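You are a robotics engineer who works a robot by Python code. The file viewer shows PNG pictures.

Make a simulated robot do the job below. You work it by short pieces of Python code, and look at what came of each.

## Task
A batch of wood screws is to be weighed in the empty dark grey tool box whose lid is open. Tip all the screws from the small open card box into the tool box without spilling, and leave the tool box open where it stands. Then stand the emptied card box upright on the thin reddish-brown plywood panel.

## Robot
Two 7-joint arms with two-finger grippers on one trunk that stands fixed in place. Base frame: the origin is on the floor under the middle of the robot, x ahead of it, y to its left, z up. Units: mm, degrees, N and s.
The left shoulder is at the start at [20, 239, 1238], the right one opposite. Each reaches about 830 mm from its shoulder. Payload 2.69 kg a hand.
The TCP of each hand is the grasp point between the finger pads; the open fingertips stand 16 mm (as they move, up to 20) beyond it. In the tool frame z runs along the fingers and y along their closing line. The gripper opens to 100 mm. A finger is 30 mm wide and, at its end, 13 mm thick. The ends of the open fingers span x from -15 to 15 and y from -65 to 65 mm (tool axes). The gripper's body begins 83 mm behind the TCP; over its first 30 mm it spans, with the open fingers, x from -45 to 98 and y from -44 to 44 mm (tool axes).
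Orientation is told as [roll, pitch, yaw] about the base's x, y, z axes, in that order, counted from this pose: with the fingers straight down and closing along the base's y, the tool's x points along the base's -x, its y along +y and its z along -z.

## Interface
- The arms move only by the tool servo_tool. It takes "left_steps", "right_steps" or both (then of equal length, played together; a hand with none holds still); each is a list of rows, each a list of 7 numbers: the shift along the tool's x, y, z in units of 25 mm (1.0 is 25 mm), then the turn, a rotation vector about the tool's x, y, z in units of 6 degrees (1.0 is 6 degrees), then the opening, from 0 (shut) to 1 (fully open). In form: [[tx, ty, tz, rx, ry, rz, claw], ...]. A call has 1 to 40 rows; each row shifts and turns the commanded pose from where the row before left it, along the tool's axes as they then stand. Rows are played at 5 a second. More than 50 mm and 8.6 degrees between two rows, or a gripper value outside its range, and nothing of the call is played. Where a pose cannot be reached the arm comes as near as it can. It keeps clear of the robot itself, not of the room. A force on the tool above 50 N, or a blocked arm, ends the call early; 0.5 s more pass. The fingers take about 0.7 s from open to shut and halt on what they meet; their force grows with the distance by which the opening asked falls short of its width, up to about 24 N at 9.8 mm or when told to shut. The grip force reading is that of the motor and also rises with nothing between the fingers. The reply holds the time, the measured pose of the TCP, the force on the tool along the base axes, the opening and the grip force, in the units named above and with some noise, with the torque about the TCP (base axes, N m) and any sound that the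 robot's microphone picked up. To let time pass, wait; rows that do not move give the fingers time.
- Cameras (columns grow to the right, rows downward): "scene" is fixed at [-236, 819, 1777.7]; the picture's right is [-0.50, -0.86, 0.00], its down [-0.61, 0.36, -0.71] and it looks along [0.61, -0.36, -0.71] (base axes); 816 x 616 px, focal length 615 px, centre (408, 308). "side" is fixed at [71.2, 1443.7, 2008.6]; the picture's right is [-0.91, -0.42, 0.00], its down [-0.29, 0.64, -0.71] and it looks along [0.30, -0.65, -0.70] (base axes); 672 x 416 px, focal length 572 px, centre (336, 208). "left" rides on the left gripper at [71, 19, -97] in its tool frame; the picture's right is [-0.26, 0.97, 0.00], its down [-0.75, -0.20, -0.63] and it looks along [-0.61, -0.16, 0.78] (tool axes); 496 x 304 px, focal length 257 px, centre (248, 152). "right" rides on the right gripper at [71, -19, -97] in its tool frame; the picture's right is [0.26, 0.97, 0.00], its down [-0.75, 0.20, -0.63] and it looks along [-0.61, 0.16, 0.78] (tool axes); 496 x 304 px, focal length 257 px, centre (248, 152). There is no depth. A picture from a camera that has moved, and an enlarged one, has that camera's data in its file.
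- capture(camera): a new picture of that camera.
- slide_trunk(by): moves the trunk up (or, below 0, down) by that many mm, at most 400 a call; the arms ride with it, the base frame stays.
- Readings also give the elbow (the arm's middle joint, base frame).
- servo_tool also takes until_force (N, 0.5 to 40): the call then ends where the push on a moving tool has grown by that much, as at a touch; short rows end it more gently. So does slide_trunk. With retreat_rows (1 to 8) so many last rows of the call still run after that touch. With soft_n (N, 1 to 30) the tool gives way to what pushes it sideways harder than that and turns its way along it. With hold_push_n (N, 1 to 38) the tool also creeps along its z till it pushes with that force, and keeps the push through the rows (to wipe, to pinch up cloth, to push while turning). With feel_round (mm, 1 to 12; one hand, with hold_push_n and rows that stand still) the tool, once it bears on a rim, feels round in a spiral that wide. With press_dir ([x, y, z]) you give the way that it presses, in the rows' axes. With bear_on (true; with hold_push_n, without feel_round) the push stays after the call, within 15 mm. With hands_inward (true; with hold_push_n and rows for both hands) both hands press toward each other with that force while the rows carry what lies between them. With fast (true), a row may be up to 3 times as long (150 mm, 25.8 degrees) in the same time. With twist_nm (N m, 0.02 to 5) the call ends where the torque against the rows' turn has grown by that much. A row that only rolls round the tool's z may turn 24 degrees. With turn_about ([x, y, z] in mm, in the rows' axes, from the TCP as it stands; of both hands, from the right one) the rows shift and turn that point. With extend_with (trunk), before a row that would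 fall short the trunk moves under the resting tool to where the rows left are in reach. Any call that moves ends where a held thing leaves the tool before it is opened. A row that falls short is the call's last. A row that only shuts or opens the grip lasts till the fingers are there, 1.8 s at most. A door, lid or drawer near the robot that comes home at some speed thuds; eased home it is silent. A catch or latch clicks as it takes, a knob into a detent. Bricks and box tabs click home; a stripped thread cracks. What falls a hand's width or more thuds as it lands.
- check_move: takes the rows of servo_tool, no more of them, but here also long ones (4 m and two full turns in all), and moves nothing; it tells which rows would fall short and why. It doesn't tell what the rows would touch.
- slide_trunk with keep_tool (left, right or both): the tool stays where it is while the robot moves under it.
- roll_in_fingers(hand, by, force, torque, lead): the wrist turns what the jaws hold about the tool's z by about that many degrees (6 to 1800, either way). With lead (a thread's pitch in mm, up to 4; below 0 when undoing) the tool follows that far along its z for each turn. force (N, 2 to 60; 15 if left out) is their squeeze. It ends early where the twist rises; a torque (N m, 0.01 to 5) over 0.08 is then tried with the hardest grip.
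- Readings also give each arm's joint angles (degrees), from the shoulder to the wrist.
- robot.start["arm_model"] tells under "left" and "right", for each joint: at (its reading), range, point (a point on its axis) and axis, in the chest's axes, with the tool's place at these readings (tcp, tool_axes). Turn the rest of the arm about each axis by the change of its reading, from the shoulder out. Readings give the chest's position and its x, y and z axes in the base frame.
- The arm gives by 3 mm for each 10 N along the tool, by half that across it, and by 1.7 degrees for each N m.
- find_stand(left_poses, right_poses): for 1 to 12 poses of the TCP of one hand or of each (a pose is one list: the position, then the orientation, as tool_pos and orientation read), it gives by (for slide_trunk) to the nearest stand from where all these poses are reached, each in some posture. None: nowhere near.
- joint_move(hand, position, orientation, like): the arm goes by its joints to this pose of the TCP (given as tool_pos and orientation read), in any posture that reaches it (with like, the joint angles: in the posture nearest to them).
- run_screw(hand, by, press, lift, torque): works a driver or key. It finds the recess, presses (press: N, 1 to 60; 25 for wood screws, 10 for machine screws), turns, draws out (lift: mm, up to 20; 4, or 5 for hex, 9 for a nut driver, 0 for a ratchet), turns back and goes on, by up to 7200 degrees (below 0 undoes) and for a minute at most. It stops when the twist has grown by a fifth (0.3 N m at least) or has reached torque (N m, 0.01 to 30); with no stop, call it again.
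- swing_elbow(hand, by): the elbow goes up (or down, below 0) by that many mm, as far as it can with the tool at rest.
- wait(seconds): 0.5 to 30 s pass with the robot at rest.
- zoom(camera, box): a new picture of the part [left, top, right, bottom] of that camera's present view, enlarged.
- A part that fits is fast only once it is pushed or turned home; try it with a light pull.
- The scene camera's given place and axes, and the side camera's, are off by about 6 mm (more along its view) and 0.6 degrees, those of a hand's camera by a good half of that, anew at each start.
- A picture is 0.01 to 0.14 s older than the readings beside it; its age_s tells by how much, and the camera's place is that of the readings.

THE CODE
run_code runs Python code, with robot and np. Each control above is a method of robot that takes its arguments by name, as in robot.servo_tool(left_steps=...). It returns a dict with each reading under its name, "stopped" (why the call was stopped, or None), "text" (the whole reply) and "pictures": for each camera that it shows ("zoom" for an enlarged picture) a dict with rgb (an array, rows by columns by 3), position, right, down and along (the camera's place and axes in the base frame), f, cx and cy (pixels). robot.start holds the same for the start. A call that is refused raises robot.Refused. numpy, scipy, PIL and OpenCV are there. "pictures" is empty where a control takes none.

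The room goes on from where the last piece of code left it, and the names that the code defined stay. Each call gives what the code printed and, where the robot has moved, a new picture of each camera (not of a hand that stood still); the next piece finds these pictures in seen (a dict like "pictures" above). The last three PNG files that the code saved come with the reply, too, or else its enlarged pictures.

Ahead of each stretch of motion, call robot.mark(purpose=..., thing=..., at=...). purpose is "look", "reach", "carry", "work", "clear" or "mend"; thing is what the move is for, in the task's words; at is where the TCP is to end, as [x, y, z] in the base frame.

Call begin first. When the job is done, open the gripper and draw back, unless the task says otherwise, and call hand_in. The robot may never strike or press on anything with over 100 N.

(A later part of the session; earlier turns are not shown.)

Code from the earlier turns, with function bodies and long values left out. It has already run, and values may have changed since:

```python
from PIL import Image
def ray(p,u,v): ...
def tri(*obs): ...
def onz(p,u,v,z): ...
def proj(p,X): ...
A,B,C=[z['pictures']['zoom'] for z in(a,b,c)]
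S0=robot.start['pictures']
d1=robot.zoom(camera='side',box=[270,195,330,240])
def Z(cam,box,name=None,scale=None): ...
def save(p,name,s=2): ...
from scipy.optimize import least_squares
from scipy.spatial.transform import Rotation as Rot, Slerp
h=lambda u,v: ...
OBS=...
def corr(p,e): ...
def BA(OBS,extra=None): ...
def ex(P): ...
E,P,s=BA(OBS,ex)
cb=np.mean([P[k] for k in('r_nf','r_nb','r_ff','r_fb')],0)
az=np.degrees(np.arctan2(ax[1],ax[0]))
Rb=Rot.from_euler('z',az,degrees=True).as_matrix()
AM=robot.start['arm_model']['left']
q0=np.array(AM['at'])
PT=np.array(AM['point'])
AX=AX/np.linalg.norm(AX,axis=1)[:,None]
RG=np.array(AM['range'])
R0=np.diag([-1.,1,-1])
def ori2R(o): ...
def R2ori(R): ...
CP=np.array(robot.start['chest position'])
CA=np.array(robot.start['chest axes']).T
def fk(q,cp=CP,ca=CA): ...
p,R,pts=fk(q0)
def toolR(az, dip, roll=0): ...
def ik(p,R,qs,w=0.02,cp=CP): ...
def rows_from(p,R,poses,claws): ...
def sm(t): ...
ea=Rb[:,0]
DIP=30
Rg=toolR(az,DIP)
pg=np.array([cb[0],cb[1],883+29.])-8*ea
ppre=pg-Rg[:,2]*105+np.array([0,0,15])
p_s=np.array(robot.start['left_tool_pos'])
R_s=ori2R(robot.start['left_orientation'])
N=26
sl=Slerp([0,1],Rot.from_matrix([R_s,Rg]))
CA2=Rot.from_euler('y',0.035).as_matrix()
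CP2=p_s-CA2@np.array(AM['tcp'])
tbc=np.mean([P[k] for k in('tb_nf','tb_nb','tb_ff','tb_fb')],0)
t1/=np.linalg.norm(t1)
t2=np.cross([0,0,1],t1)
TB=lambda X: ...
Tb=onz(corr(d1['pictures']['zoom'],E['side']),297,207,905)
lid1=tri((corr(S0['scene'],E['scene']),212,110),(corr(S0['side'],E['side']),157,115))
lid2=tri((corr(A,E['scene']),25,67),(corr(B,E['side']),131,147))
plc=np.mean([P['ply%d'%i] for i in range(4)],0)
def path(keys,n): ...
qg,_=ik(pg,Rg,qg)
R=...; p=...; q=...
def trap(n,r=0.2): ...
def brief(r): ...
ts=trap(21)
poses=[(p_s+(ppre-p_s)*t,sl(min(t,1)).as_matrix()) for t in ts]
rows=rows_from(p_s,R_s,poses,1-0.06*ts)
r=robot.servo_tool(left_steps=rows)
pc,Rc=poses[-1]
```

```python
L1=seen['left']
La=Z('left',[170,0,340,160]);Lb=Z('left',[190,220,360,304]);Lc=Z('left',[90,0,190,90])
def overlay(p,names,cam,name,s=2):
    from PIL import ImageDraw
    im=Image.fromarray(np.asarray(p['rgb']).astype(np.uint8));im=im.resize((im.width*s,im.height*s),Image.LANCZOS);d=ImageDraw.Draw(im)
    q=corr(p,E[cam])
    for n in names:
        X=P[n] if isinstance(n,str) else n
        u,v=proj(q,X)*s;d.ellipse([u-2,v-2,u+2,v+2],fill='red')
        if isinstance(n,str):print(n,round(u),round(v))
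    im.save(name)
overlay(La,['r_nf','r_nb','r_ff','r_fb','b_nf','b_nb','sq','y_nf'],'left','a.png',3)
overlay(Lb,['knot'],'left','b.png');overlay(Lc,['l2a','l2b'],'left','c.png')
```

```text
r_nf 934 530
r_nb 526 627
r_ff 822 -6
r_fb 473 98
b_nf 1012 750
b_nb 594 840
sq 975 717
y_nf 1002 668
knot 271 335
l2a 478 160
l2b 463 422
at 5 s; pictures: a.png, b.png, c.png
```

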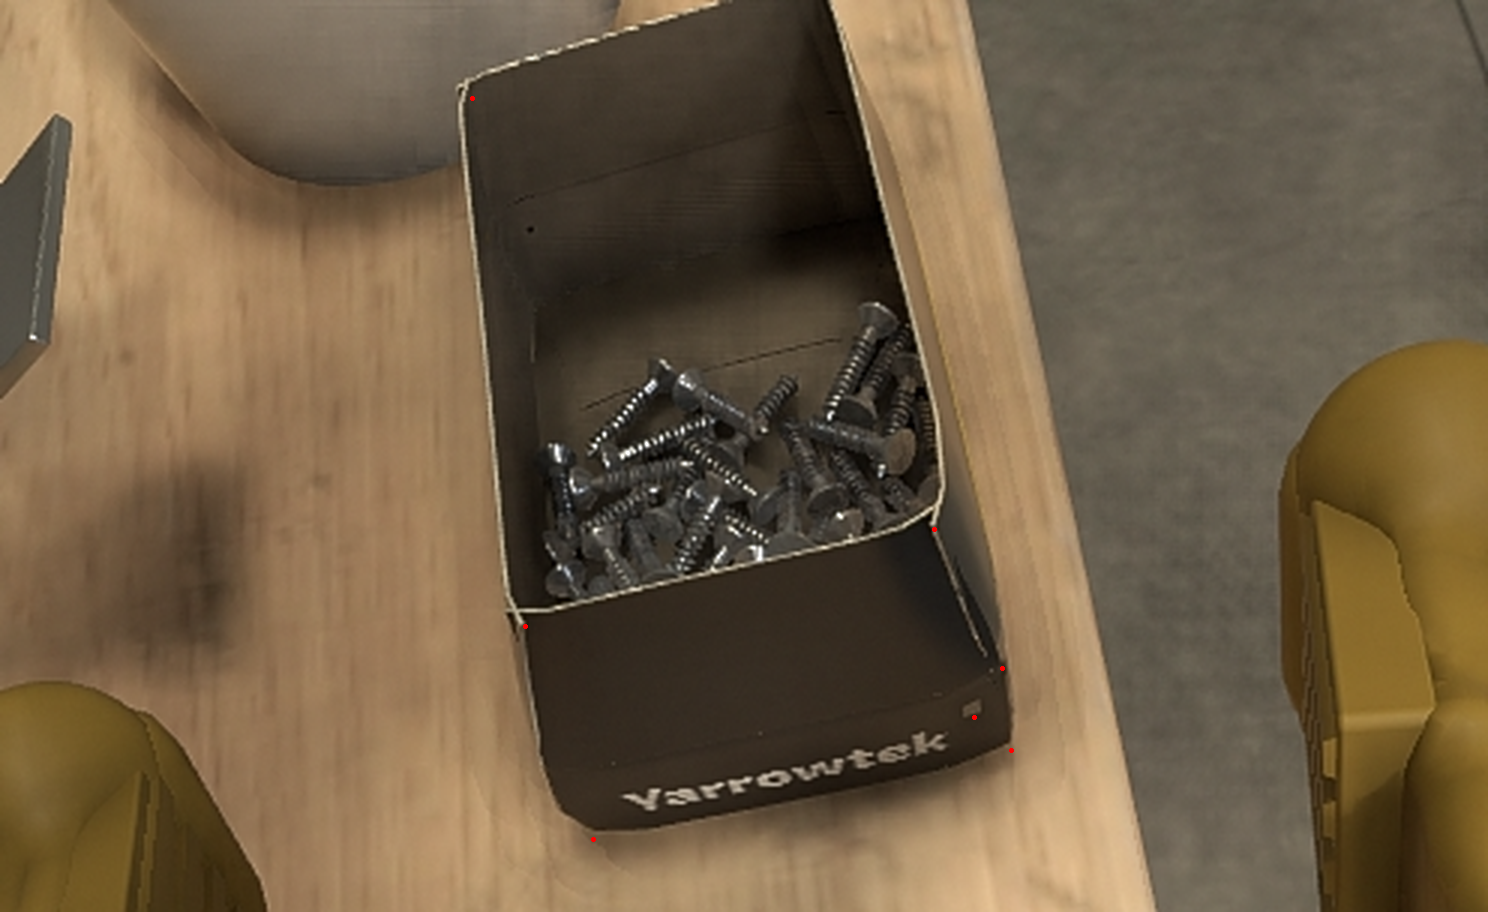

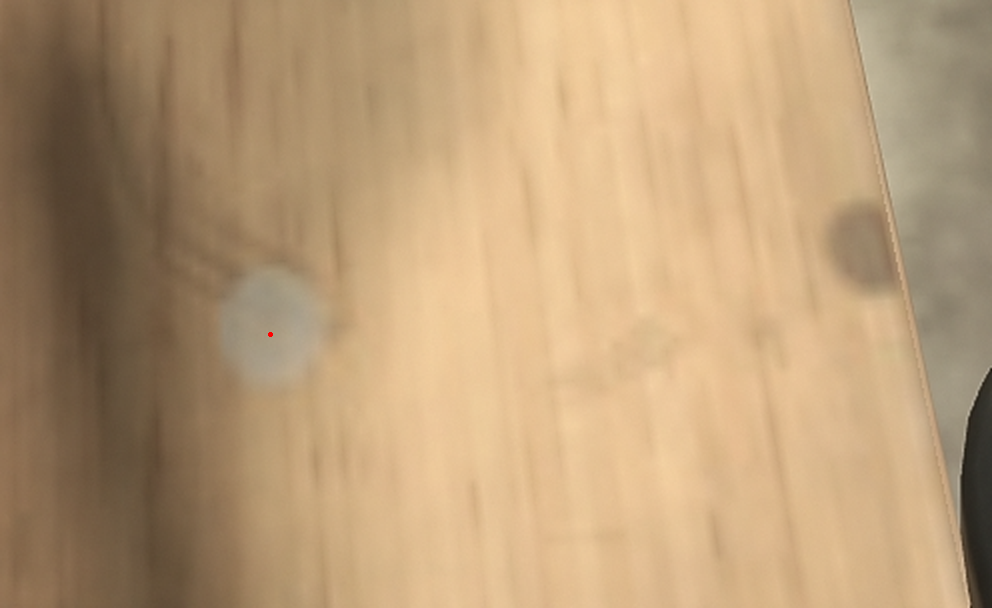

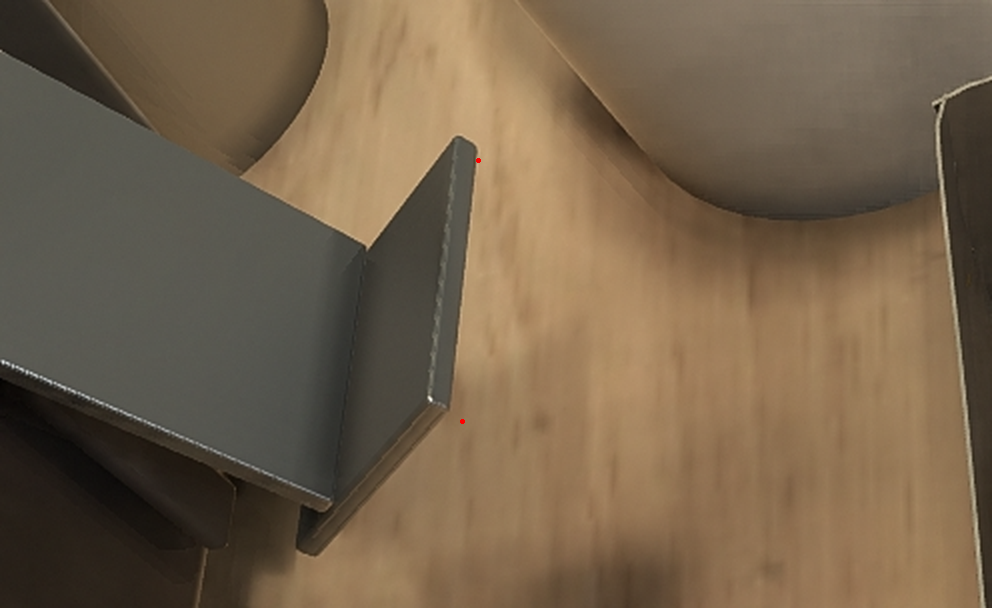

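```python
t3=lambda u,v:(u/3,v/3)
for n,o in {'r_nf':(La,*t3(935,516)),'r_nb':(La,*t3(515,613)),'r_fb':(La,*t3(464,88)),'b_nf':(La,*t3(1011,742)),'sq':(La,*t3(972,709)),'knot':(Lb,*h(270,326)),'l2a':(Lc,*h(468,143)),'l2b':(Lc,*h(441,404))}.items():
    OBS[n].append(('left',*o))
E,P,s=BA(OBS,ex);print(E,s.cost)
cb=np.mean([P[k] for k in('r_nf','r_nb','r_ff','r_fb')],0);ax=P['r_ff']+P['r_fb']-P['r_nf']-P['r_nb'];az=np.degrees(np.arctan2(ax[1],ax[0]));print(cb,az)
Rb=Rot.from_euler('z',az,degrees=True).as_matrix();ea=Rb[:,0];eb=Rb[:,1]
for n in P:print(n,P[n],Rb.T@(P[n]-cb))
```

```text
{'scene': array([-1.18, -0.09, -2.3 ,  0.07,  0.02,  0.09]), 'side': array([-0.42, -1.22,  1.3 , -0.19, -0.14, -0.01]), 'left': array([-0.95,  0.07,  1.37, -0.01, -0.05, -0.19]), 'right': array([ 0.61,  0.78, -0.33, -0.14,  0.1 ,  0.1 ])} 22.73041438710015
[524.01 366.38 936.19] -42.188032665500444
r_nf [471.91 378.15 936.56] [-46.51 -26.27   0.37]
r_nb [507.24 417.03 936.29] [-46.45  26.27   0.1 ]
r_ff [540.16 315.33 936.22] [ 46.25 -26.98   0.03]
r_fb [576.74 355.   935.69] [46.71 26.98 -0.5 ]
b_nf [462.47 378.09 883.32] [-53.47 -32.65 -52.87]
b_nb [506.37 427.72 884.33] [-54.27  33.6  -51.86]
y_nf [463.49 377.71 908.54] [-52.45 -32.24 -27.65]
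y_ff [539.34 308.52 901.03] [ 50.21 -32.57 -35.17]
sq [464.99 382.66 899.77] [-54.67 -27.58 -36.43]
b_ff [541.07 304.52 891.46] [ 54.18 -34.38 -44.73]
y_nb [508.02 424.92 906.16] [-51.17  32.64 -30.04]
l1a [457.56 555.98 948.57] [-176.57   95.86   12.38]
l1b [427.84 584.69 947.96] [-217.86   97.17   11.76]
l2a [616.11 397.58 948.62] [47.29 84.97 12.43]
l2b [585.63 426.54 949.62] [ 5.26 85.96 13.43]
tb_nf [ 434.66  681.97 1022.88] [-278.15  173.83   86.69]
tb_nb [ 579.98  821.83 1019.08] [-264.4   375.05   82.88]
tb_ff [ 708.19  407.2  1024.23] [109.05 153.93  88.03]
tb_fb [ 857.45  544.24 1018.75] [127.61 355.72  82.56]
knot [440.56 491.49 882.98] [-145.86   36.66  -53.22]
ply0 [507.19 807.27 888.27] [-308.56  315.38  -47.92]
ply1 [297.24 595.2  888.29] [-321.7    17.25  -47.91]
ply2 [156.48 734.67 888.21] [-519.65   26.06  -47.98]
ply3 [367.28 946.34 888.25] [-505.61  324.47  -47.94]
at 5 s; pictures: none, as the robot has not moved
```

```python
Rg=toolR(az,DIP);pg=np.array([cb[0],cb[1],883.3+25.5])-8*ea
ts=trap(9,0.35)
sl=Slerp([0,1],Rot.from_matrix([Rc,Rg]))
poses=[(pc+(pg-pc)*t,sl(min(t,1)).as_matrix()) for t in ts]
rows=rows_from(pc,Rc,poses,0.94-0.06*ts)
robot.mark(purpose='reach',thing='small open card box',at=[float(x) for x in pg])
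r=robot.servo_tool(left_steps=rows);brief(r)
pc,Rc=pg.copy(),Rg.copy()
err=np.array(r['left_tool_pos'])-pg;print(Rb.T@err)
if r['stopped'] is None and np.linalg.norm(err)<4 and np.linalg.norm(r['left_ft_force'])<3:
    r=robot.servo_tool(left_steps=[[0]*6+[c] for c in (0.78,0.70,0.64,0.60,0.60)]);brief(r)
```

```text
{'stopped': None, 'time_s': 7.6, 'left_tool_pos': [517.7, 369.7, 908.8], 'left_orientation': [0.4, 60.3, 138.2], 'left_ft_force': [-0.1, 0.8, 0.7], 'left_ft_torque': [0.01, 0.0, 0.01], 'left_opening': 88.1, 'left_grasp_force': 0.0, 'left_joint angles': [109.7, 36.6, -8.7, 89.8, 90.8, -56.2, 17.6], 'left_elbow': [270.6, 433.7, 1297.6], "left joints allow a turn about the tool's z of": [190.0, -150.0], 'chest position': [21.5, 0.0, 1236.4]}
[ 1.09 -1.78  0.  ]
{'stopped': None, 'time_s': 9.4, 'left_tool_pos': [517.5, 368.8, 909.3], 'left_orientation': [0.4, 60.3, 138.2], 'left_ft_force': [2.3, 2.0, 0.5], 'left_mean force': [1.48, 1.78, 1.26], 'left_ft_torque': [0.09, 0.05, -0.02], 'left_opening': 75.2, 'left_grasp_force': 22.9, 'left_joint angles': [109.7, 36.6, -8.7, 89.7, 90.7, -56.2, 17.7], 'left_elbow': [270.6, 433.7, 1297.6], "left joints allow a turn about the tool's z of": [190.0, -150.0], 'chest position': [21.4, 0.2, 1236.4]}
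at 9 s; pictures: scene, left, side
```

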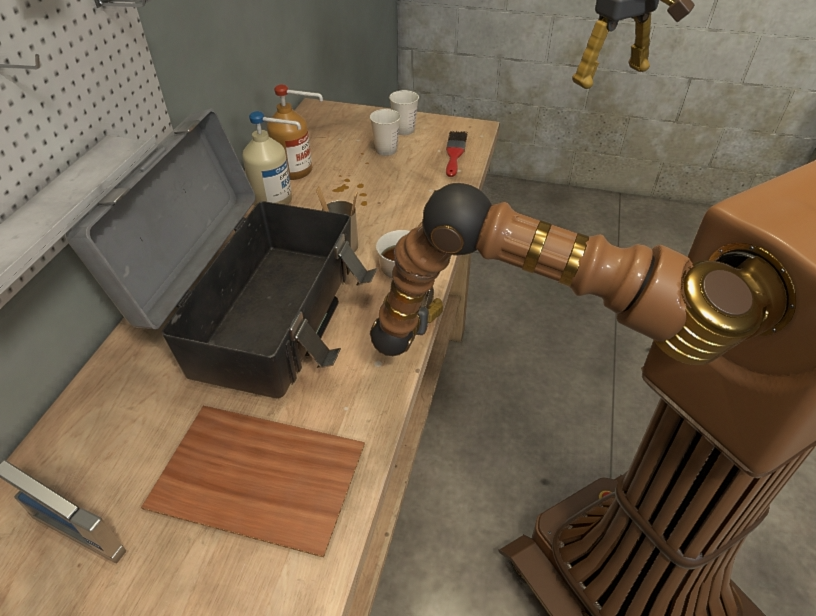

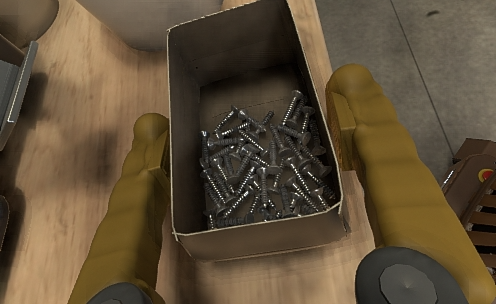

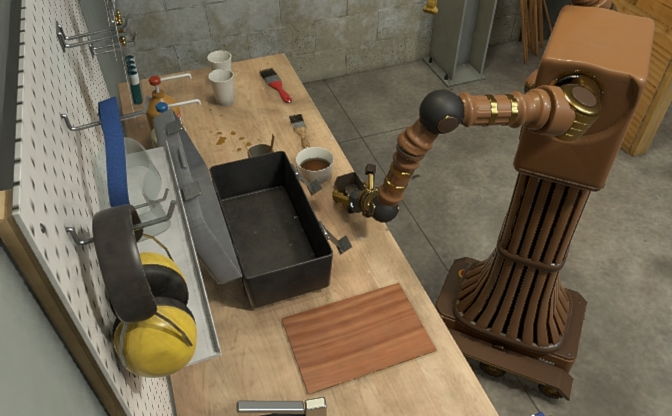

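```python
G0=seen['left']
a1=Z('left',[110,0,400,280]);a2=Z('side',[320,155,400,225])
save(a1,'a.png',3);save(a2,'b.png')
```

```text
at 9 s; pictures: a.png, b.png
```

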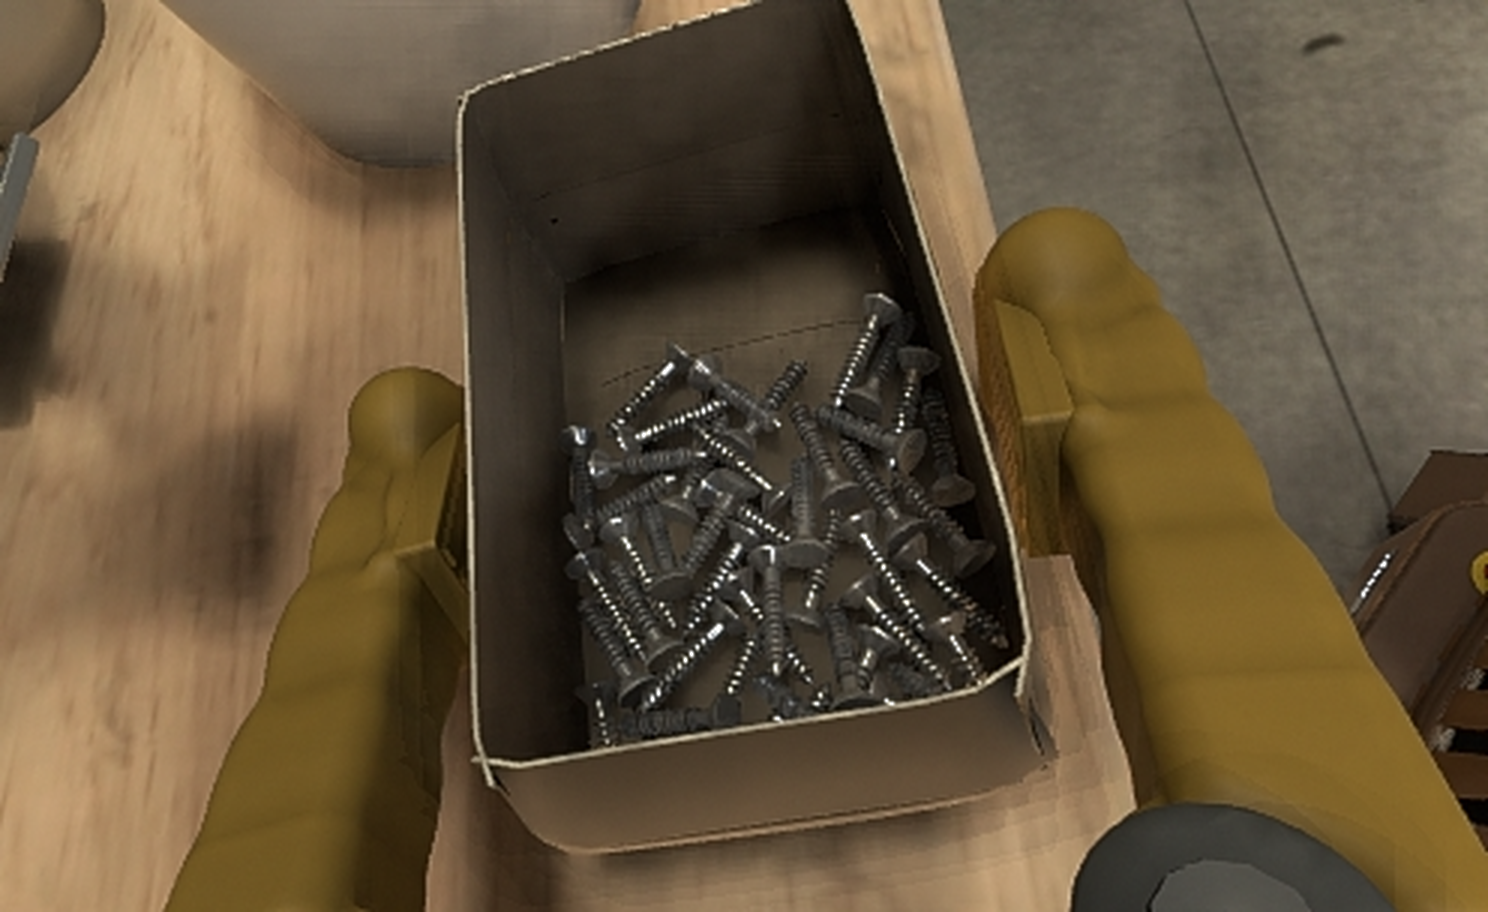

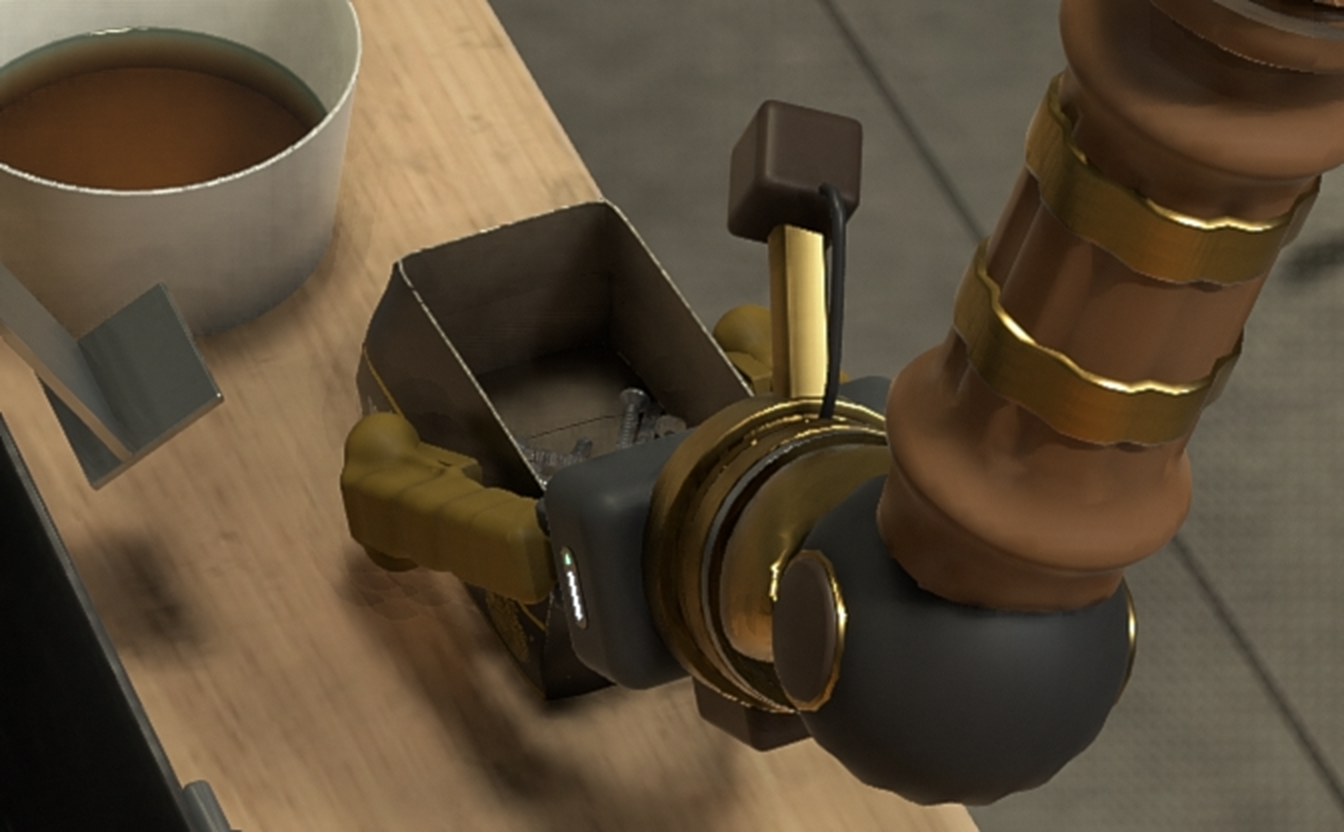

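```python
tbc=np.mean([P[k] for k in('tb_nf','tb_nb','tb_ff','tb_fb')],0)
def grid(x,y,z,n=5): return np.array(np.meshgrid(np.linspace(*x,n),np.linspace(*y,n),np.linspace(*z,n))).reshape(3,-1).T
boxw=grid((-56,56),(-38,38),(-53,0))@Rb.T+cb
boxT=(boxw-pg)@Rg
cyl=np.array([[52*np.cos(a),52*np.sin(a),z] for a in np.linspace(0,6.28,16) for z in np.linspace(-255,-113,8)])
PARTS={'box':boxT,'fing':grid((-15,15),(-56,56),(-83,20)),'body':np.r_[grid((-45,45),(-44,44),(-113,-83)),cyl],'cam':grid((55,98),(-2,44),(-130,-83))}
def seg(a,b,n=40): return np.linspace(a,b,n)
W=lambda u,v,z: np.array([*(tbc+t1*u+t2*v)[:2],z])
ENV={'rim':np.r_[seg(W(-197,-104,1025),W(197,-104,1025),80),seg(W(-197,104,1022),W(197,104,1022),80),seg(W(-197,-104,1024),W(-197,104,1024)),seg(W(197,-104,1024),W(197,104,1024))],
'lid':np.concatenate([seg(W(u,100,1020),W(u,160,1228)) for u in np.linspace(-200,200,41)]),
'latch':np.concatenate([seg(P[k],W(TB(P[k])[0],-115,1020)) for k in('l1a','l1b','l2a','l2b')]),
'bowl':np.array([[665+55*np.cos(a),307+55*np.sin(a),940] for a in np.linspace(0,6.28,40)])}
from scipy.spatial import cKDTree
TR={k:cKDTree(v) for k,v in ENV.items()}
def clear(poses):
    out={}
    for i,(p,R) in enumerate(poses):
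        for a,X in PARTS.items():
            Xw=X@R.T+p
            for b,T in TR.items():
                d=T.query(Xw)[0].min()
                if d<out.get((a,b),(45,))[0]:out[(a,b)]=(round(d),i)
    return out
def bez(Pts,t):
    Pts=[np.array(x,float) for x in Pts]
    while len(Pts)>1:Pts=[a+(b-a)*t for a,b in zip(Pts[:-1],Pts[1:])]
    return Pts[0]
AZP=10
pA=W(-30,0,1098)
carry=[]
for t in trap(22,0.25):
    p=bez([pg,pg+[0,0,150],[pg[0]-5,pg[1]+5,1130],[pA[0]-35,pA[1]-80,1115],pA],t)
    s1=sm(np.clip((t-0.15)/0.85,0,1));s2=np.clip((t-0.55)/0.45,0,1)**1.5
    carry.append((p,toolR(az+(AZP-az)*s1,30-10*s2,40*s2)))
print(clear(carry))
rolls=np.r_[np.linspace(40,104,9)[1:],np.linspace(104,178,25)[1:]]
pour=[]
for ro in rolls:
    dip=np.interp(ro,[40,130,160,178],[20,14,7,0]);z=np.interp(ro,[40,90,120,150,178],[1098,1098,1110,1128,1142])
    pour.append((W(-30,np.interp(ro,[40,110],[0,12]),z),toolR(AZP,dip,ro)))
print(clear(pour))
for (p,R),ro in list(zip(pour,rolls))[::4]+[(pour[-1],178)]:
    lip=p+R@(Rg.T@(cb+46*ea-27*eb-pg));print(round(ro),TB(lip).round(),'camlow',(PARTS['cam']@R.T+p)[:,2].min().round())
q=np.array(r['left_joint angles'])
for i,(p,R) in enumerate(carry+pour):
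    q,e=ik(p,R,q)
    if i%6==5:print(i,q.round(),round(e,1))
allp=carry[1::2]+pour[1::2]
print(robot.check_move(left_steps=rows_from(pc,Rc,allp,[.6]*len(allp)))['text'])
rows=rows_from(pc,Rc,carry,[.6]*len(carry));print(max(np.linalg.norm(x[:3])*25 for x in rows),max(np.linalg.norm(x[3:6])*6 for x in rows))
rows2=rows_from(*carry[-1],pour,[.6]*len(pour));print(max(np.linalg.norm(x[:3])*25 for x in rows2),max(np.linalg.norm(x[3:6])*6 for x in rows2))
```

```text
{('box', 'bowl'): (34, 0), ('fing', 'latch'): (29, 3), ('box', 'rim'): (41, 17)}
{('cam', 'rim'): (16, 18), ('box', 'lid'): (38, 26), ('cam', 'latch'): (23, 20)}
48 [  36.   -1. 1100.] camlow 1130.0
80 [  30.   -3. 1071.] camlow 1090.0
107 [  15.    5. 1057.] camlow 1059.0
119 [   7.   10. 1055.] camlow 1047.0
132 [  -3.   17. 1057.] camlow 1041.0
144 [ -11.   25. 1062.] camlow 1037.0
156 [ -19.   35. 1070.] camlow 1036.0
169 [ -27.   46. 1080.] camlow 1038.0
178 [ -32.   54. 1090.] camlow 1043.0
5 [130.  33. -20.  99.  86. -55.  26.] 0.0
11 [144.  29. -27. 103. 100. -44.  35.] 0.0
17 [130.  30. -30.  82. 124. -40.  15.] 0.0
23 [119.  29. -34.  70. 130. -46.  -7.] 0.0
29 [111.  23. -45.  68. 141. -54. -47.] 0.0
35 [109.  20. -50.  68. 145. -57. -62.] 0.0
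41 [106.  18. -54.  69. 151. -61. -79.] 0.0
47 [103.  16. -58.  69. 159. -65. -96.] 0.0
53 [ 104.   18.  -53.   69.  164.  -68. -122.] 0.0
every row is in reach
27.14032183912296 5.554367195392022
3.481496276966198 8.017729240729393
at 9 s; pictures: scene, side
```

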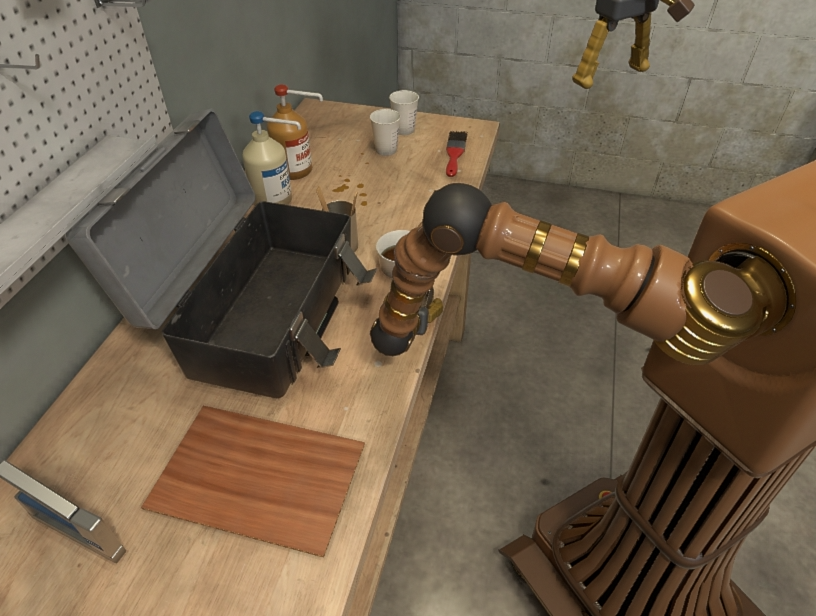

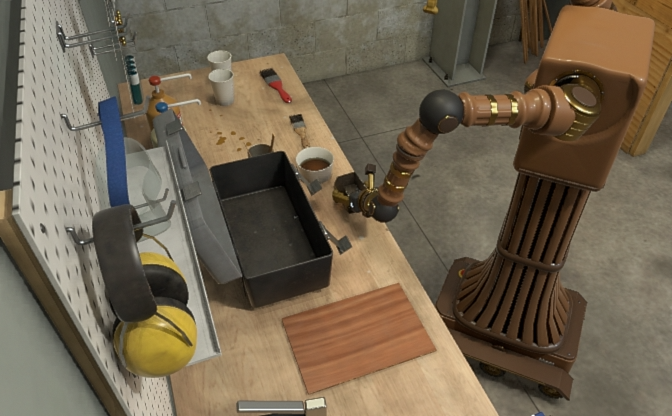

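```python
robot.mark(purpose='carry',thing='small open card box with the screws',at=[float(x) for x in pA])
r=robot.servo_tool(left_steps=rows);brief(r)
pc,Rc=carry[-1]
a1=Z('left',[110,0,400,280]);save(a1,'a.png',2)
```

```text
{'stopped': None, 'time_s': 14.4, 'left_tool_pos': [622.8, 633.0, 1097.8], 'left_orientation': [-60.1, 46.2, 122.2], 'left_ft_force': [-0.5, -1.4, -6.3], 'left_ft_torque': [-0.07, 0.01, 0.04], 'left_opening': 72.7, 'left_grasp_force': 23.6, 'left_joint angles': [122.9, 32.0, -29.5, 71.9, 125.0, -41.8, 5.9], 'left_elbow': [258.7, 422.8, 1358.9], "left joints allow a turn about the tool's z of": [220.0, -260.0], 'chest position': [21.9, 0.5, 1236.8]}
at 14 s; pictures: scene, left, side, a.png
```

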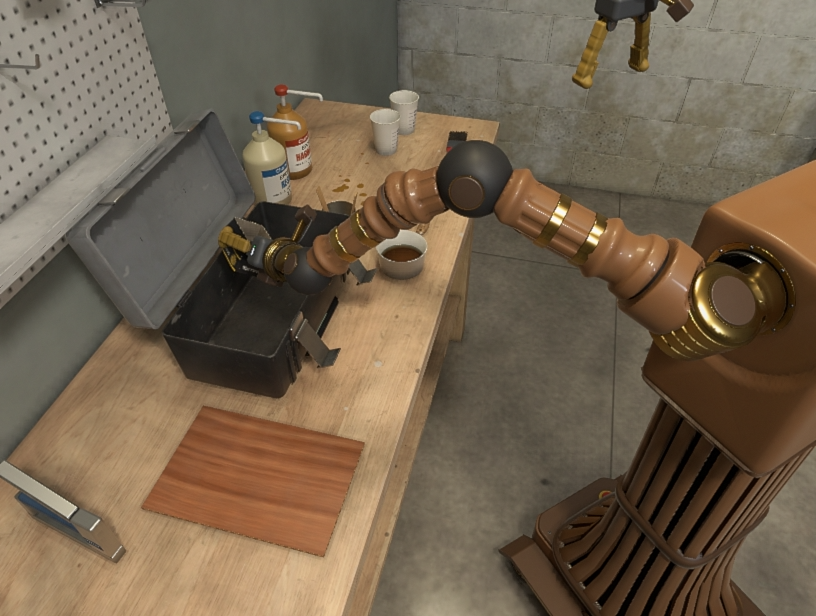

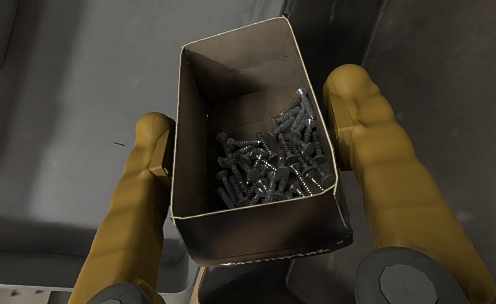

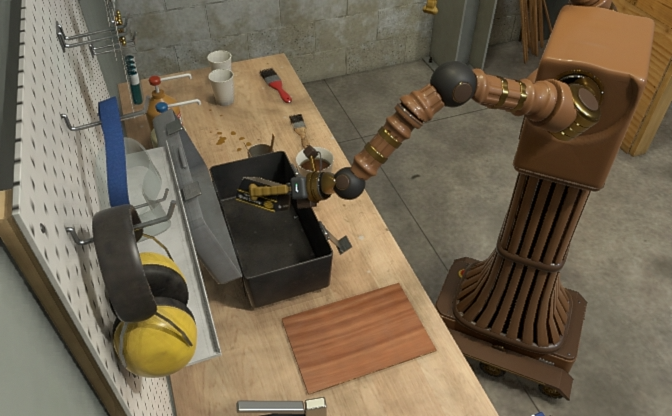

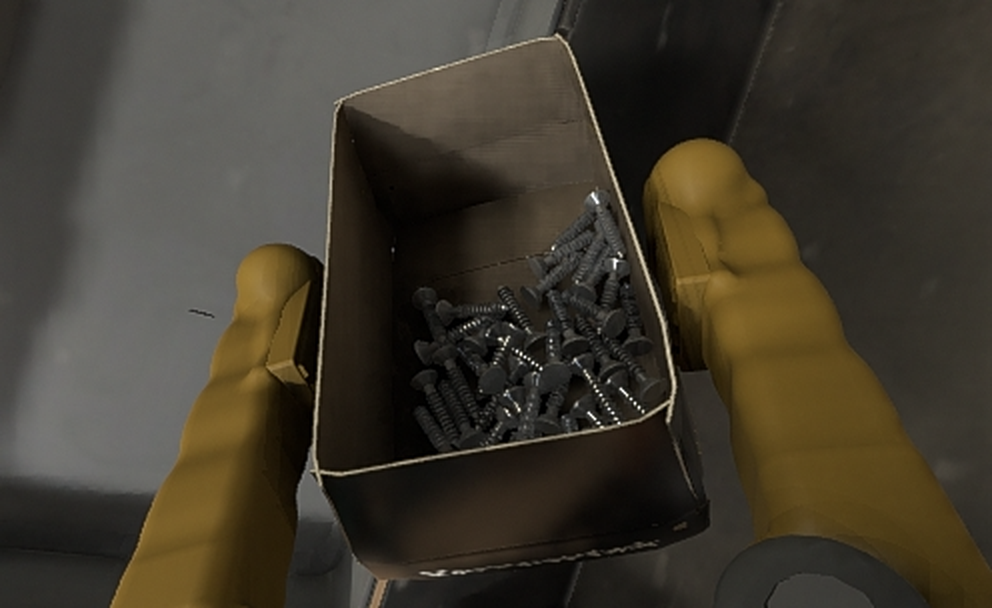

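```python
MB={k:Rb.T@(P[k]-cb) for k in('r_nf','r_nb','r_ff','r_fb','sq','b_nf','b_nb')}
def boxpose(p,pts,rd,x0=None):
    q=corr(p,E['left']);pt=np.array(rd['left_tool_pos']);Rt=ori2R(rd['left_orientation'])
    R00=Rg.T@Rb;t00=Rg.T@(cb-pg)
    def f(x):
        Rx=R00@Rot.from_rotvec(np.radians(x[3:])).as_matrix();tx=t00+R00@x[:3]
        return np.concatenate([proj(q,pt+Rt@(Rx@MB[k]+tx))-np.array(uv) for k,uv in pts.items()]+[x*0.01])
    s=least_squares(f,np.zeros(6));x=s.x
    print('shift in box axes',x[:3],'turn',x[3:],'res',s.fun[:-6].round(1))
    return R00@Rot.from_rotvec(np.radians(x[3:])).as_matrix(),t00+R00@x[:3]
rg={'left_tool_pos':None}
# picture at the grasp: same camera place in the tool frame
boxpose(a1,{'r_nb':t3(483,763),'r_nf':t3(1022,665),'r_fb':t3(463,97)},r)
RB,tB=boxpose(a1,{'r_nb':h(318,473),'r_nf':h(670,402),'r_fb':h(338,102),'r_ff':h(562,36),'sq':h(681,526)},r)
print('TCP in box frame',RB.T@(-tB),'tool z in box',RB.T@[0,0,1])
b1=Z('side',[225,160,325,225]);b2=Z('scene',[205,195,325,295]);save(b1,'a.png');save(b2,'b.png',1)
```

```text
shift in box axes [ 1.17 -2.26  0.48] turn [-0.32  1.59  1.22] res [ 0. -0. -0.  0. -0. -0.]
shift in box axes [ 5.57 -2.24 -6.85] turn [ 0.46 11.59  1.07] res [-0.5 -1.   0.4  1.3  0.9 -0.3 -1.7  0.2  0.7 -0.5]
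TCP in box frame [ -9.12   2.28 -22.86] tool z in box [ 0.95 -0.02 -0.32]
at 14 s; pictures: a.png, b.png
```

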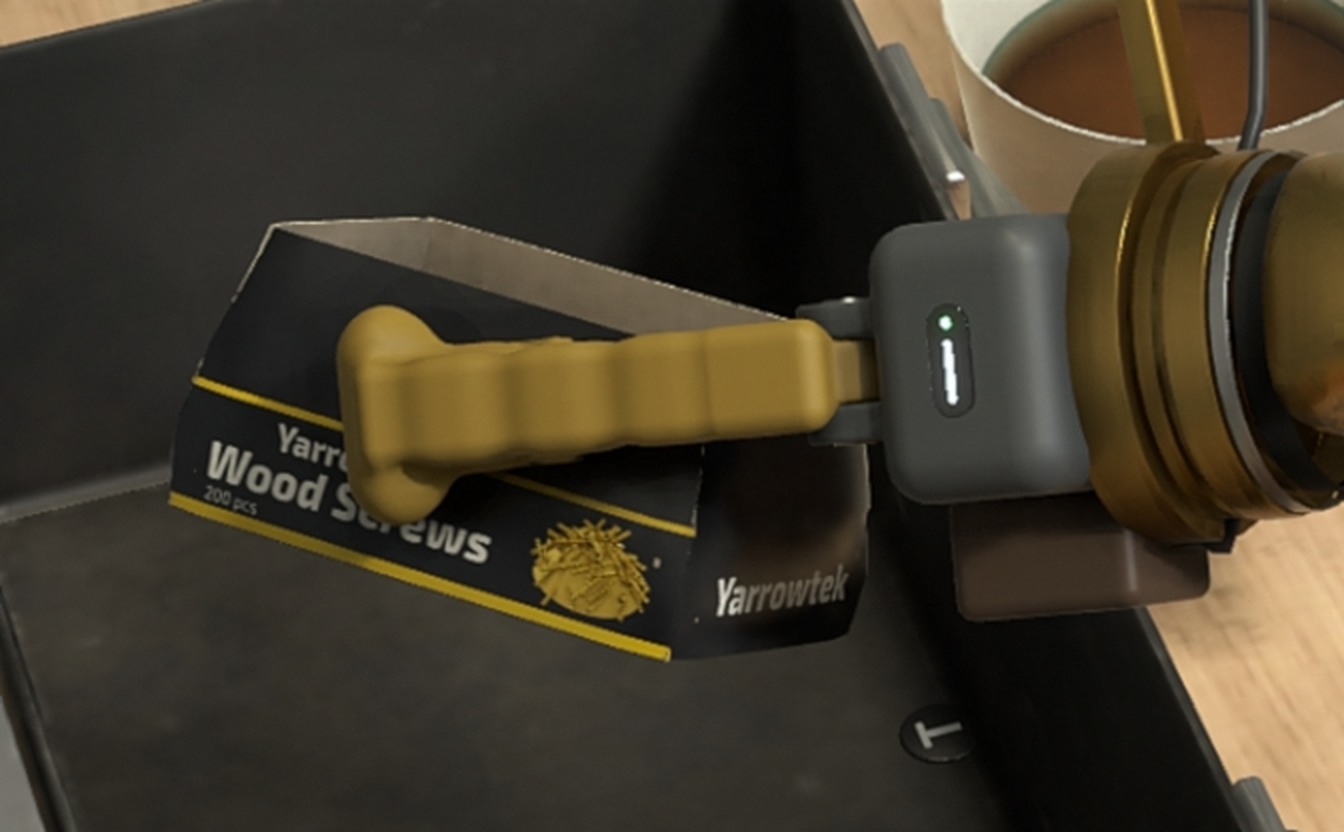

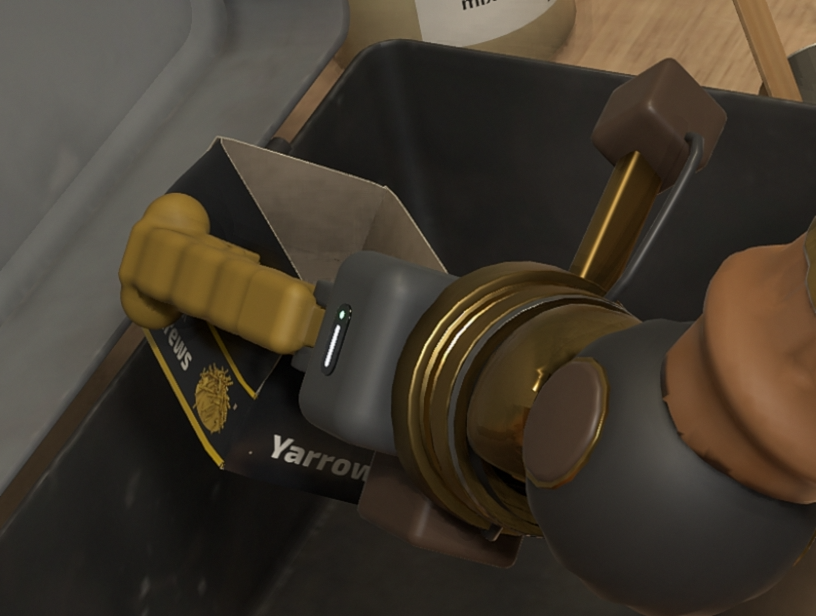

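```python
PARTS['box']=grid((-56,56),(-38,38),(-53,0))@RB.T+tB
def pourpose(ro):
    dip=np.interp(ro,[40,120,150,178],[20,7,4,3]);z=np.interp(ro,[40,90,120,150,178],[1098,1106,1124,1136,1139])
    return W(np.interp(ro,[40,110],[-30,-38]),np.interp(ro,[40,110],[0,10]),z),toolR(AZP,dip,ro)
rollsA=np.r_[44,51,59,67,75,83,90,96,101,106,110,114,118,121,124,127,130]
rollsB=np.arange(133,176,3.)
pA_=[pourpose(x) for x in rollsA];pB_=[pourpose(x) for x in rollsB]
cl=clear(pA_+pB_);print(cl)
allp=pA_+pB_
ck=robot.check_move(left_steps=rows_from(pc,Rc,allp,[.55]*len(allp)))['text'];print(ck)
if 'every row' in ck and min(v[0] for v in cl.values())>=14:
    robot.mark(purpose='work',thing='screws tipped from the card box into the tool box',at=[float(x) for x in pA_[-1][0]])
    r=robot.servo_tool(left_steps=rows_from(pc,Rc,pA_,[.55]*len(pA_)));print(r['text'])
    pc,Rc=pA_[-1]
    a1=Z('left',[110,0,400,280]);save(a1,'a.png',2)
    b1=Z('side',[200,140,350,310]);save(b1,'b.png',2)
```

```text
{('box', 'lid'): (36, 14), ('cam', 'rim'): (13, 22), ('cam', 'latch'): (20, 20)}
every row is in reach
at 14 s; pictures: scene, side
```

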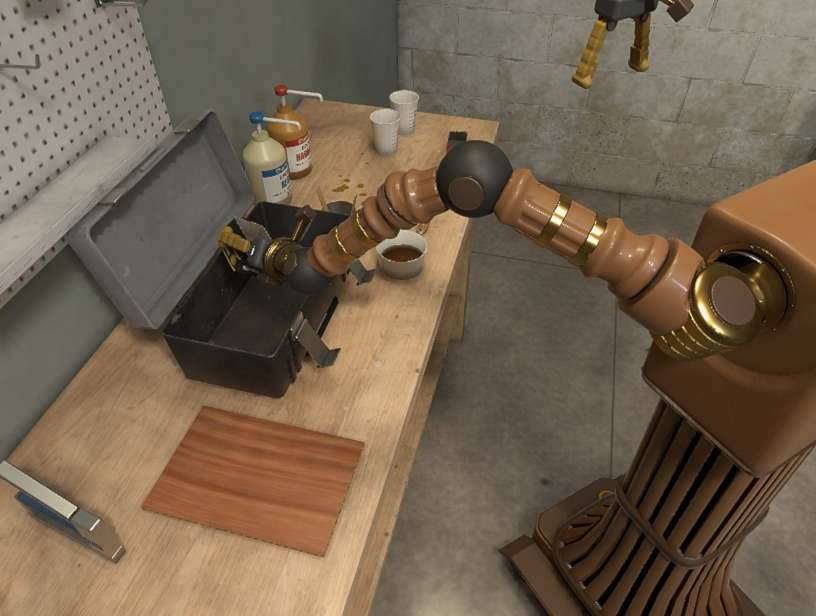

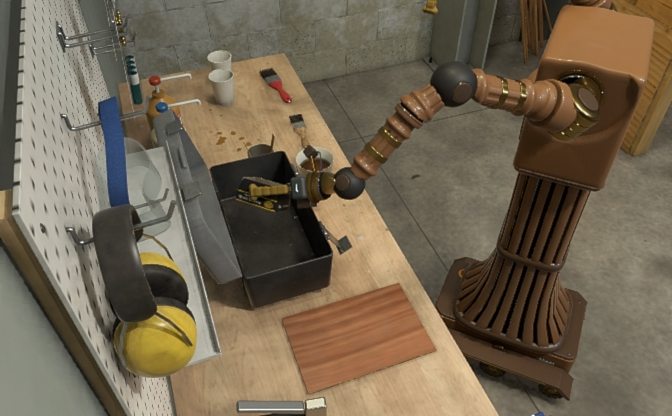

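```python
def pourpose(ro):
    dip=np.interp(ro,[40,120,150,178],[20,7,4,3]);z=np.interp(ro,[40,90,120,150,178],[1098,1107,1126,1139,1141])
    return W(np.interp(ro,[40,110],[-30,-38]),np.interp(ro,[40,110],[0,10]),z),toolR(AZP,dip,ro)
pA_=[pourpose(x) for x in rollsA];pB_=[pourpose(x) for x in rollsB]
cl=clear(pA_+pB_);print(cl)
rows=rows_from(pc,Rc,pA_,[.55]*len(pA_));print(max(np.linalg.norm(x[3:6])*6 for x in rows))
robot.mark(purpose='work',thing='screws tipped from the card box into the tool box',at=[float(x) for x in pA_[-1][0]])
r=robot.servo_tool(left_steps=rows);print(r['text'])
pc,Rc=pA_[-1]
a1=Z('left',[110,0,400,280]);save(a1,'a.png',2)
b1=Z('side',[200,140,350,310]);save(b1,'b.png',2)
```

```text
{('box', 'lid'): (37, 18), ('cam', 'rim'): (16, 24), ('cam', 'latch'): (23, 20)}
8.104767329515724
time_s: 18.7
left_tool_pos: [625.2, 646.0, 1128.8]
left_orientation: [-82.2, -39.4, 94.9]
left_ft_force: [0.5, 0.7, -6.0]
left_ft_torque: [-0.08, 0.03, 0.0]
left_opening: 72.7
left_grasp_force: 23.3
left_joint angles: [113.1, 24.7, -42.5, 70.9, 147.9, -61.7, -81.5]
left_elbow: [289.2, 392.3, 1327.5]
right_tool_pos: [427.6, 58.5, 1356.9]
right_orientation: [-0.2, 0.1, 0.0]
right_ft_force: [-0.1, -0.1, 1.9]
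right_ft_torque: [0.0, 0.0, 0.01]
right_opening: 99.8
right_grasp_force: 0.0
right_joint angles: [151.5, -15.3, 42.4, 50.1, -9.5, -98.3, 42.5]
right_elbow: [185.9, -131.6, 1496.6]
left joints allow a turn about the tool's z of: [110.0, -300.0]
trunk travel left (down, up): [-465.0, 225.0]
chest position: [21.9, 0.5, 1236.9]
chest axes: [[0.9998, 0.0, -0.0178], [0.0, 1.0, -0.0006], [0.0178, 0.0006, 0.9998]]
at 19 s; pictures: scene, left, side, a.png, b.png
```

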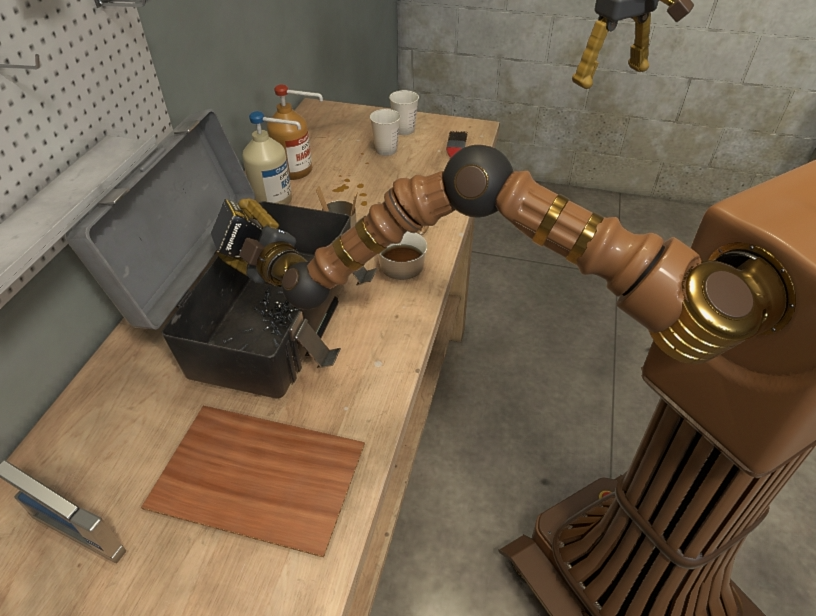

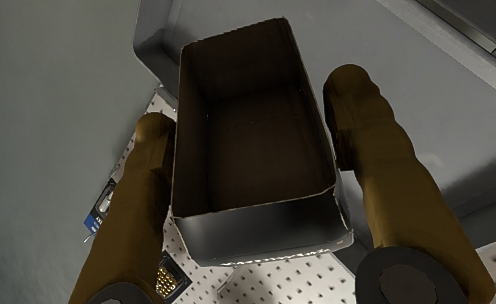

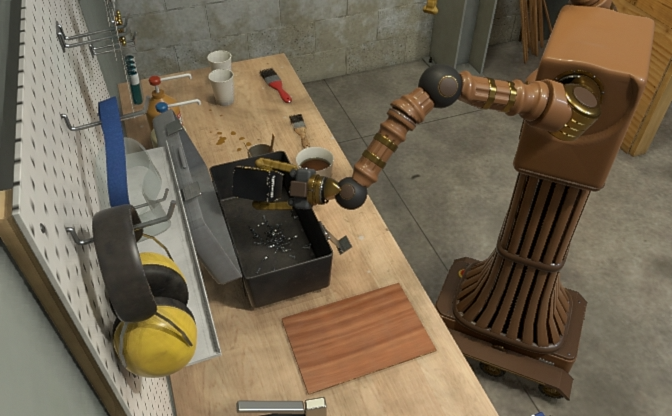

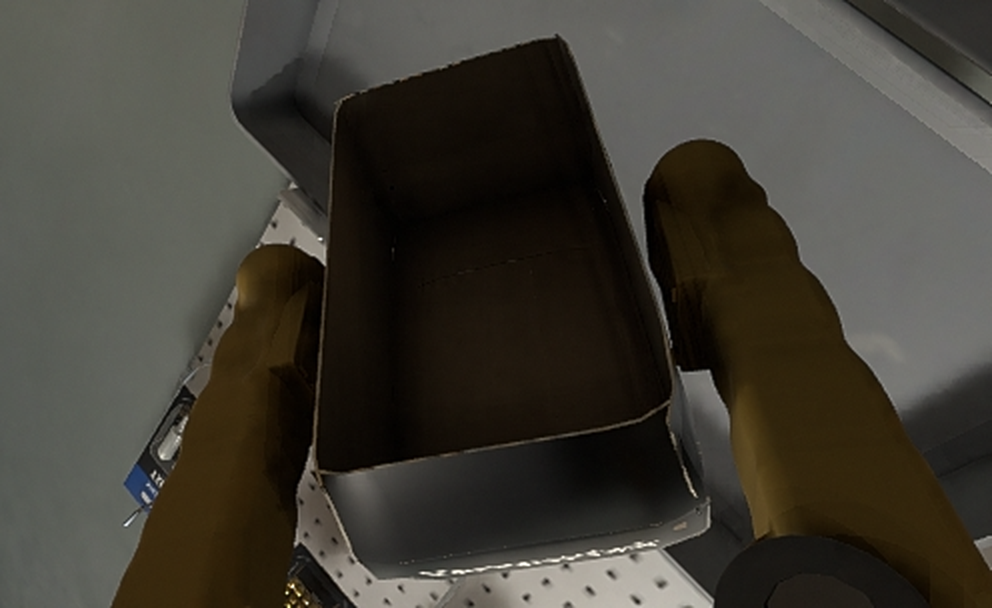

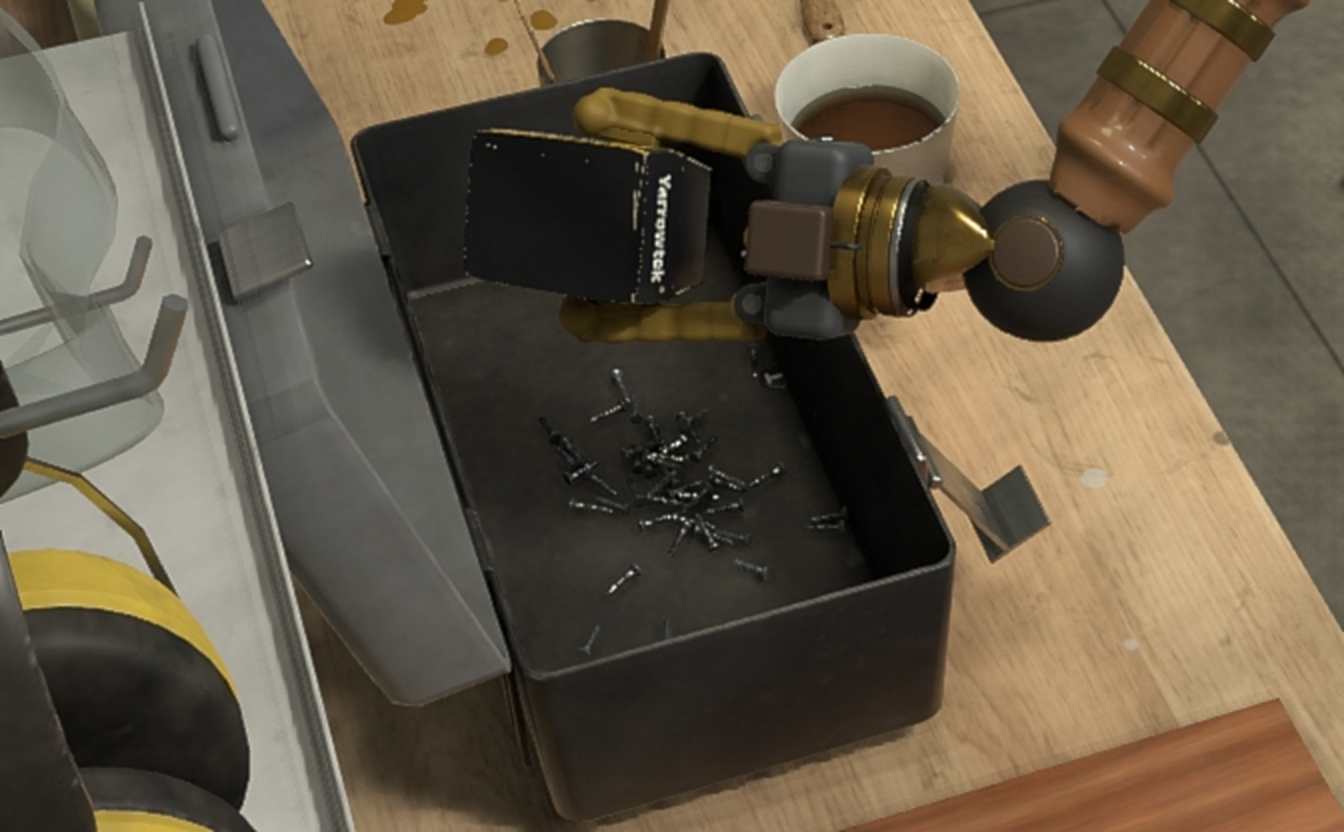

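```python
def bright(p,name,s=2,g=0.5):
    x=(np.asarray(p['rgb'])/255.)**g*255;im=Image.fromarray(x.astype(np.uint8));im.resize((im.width*s,im.height*s),Image.LANCZOS).save(name)
a2=Z('left',[160,10,370,240]);bright(a2,'a.png',3,0.45)
b2=Z('scene',[200,185,330,345]);bright(b2,'b.png',2,0.7)
```

```text
at 19 s; pictures: a.png, b.png
```

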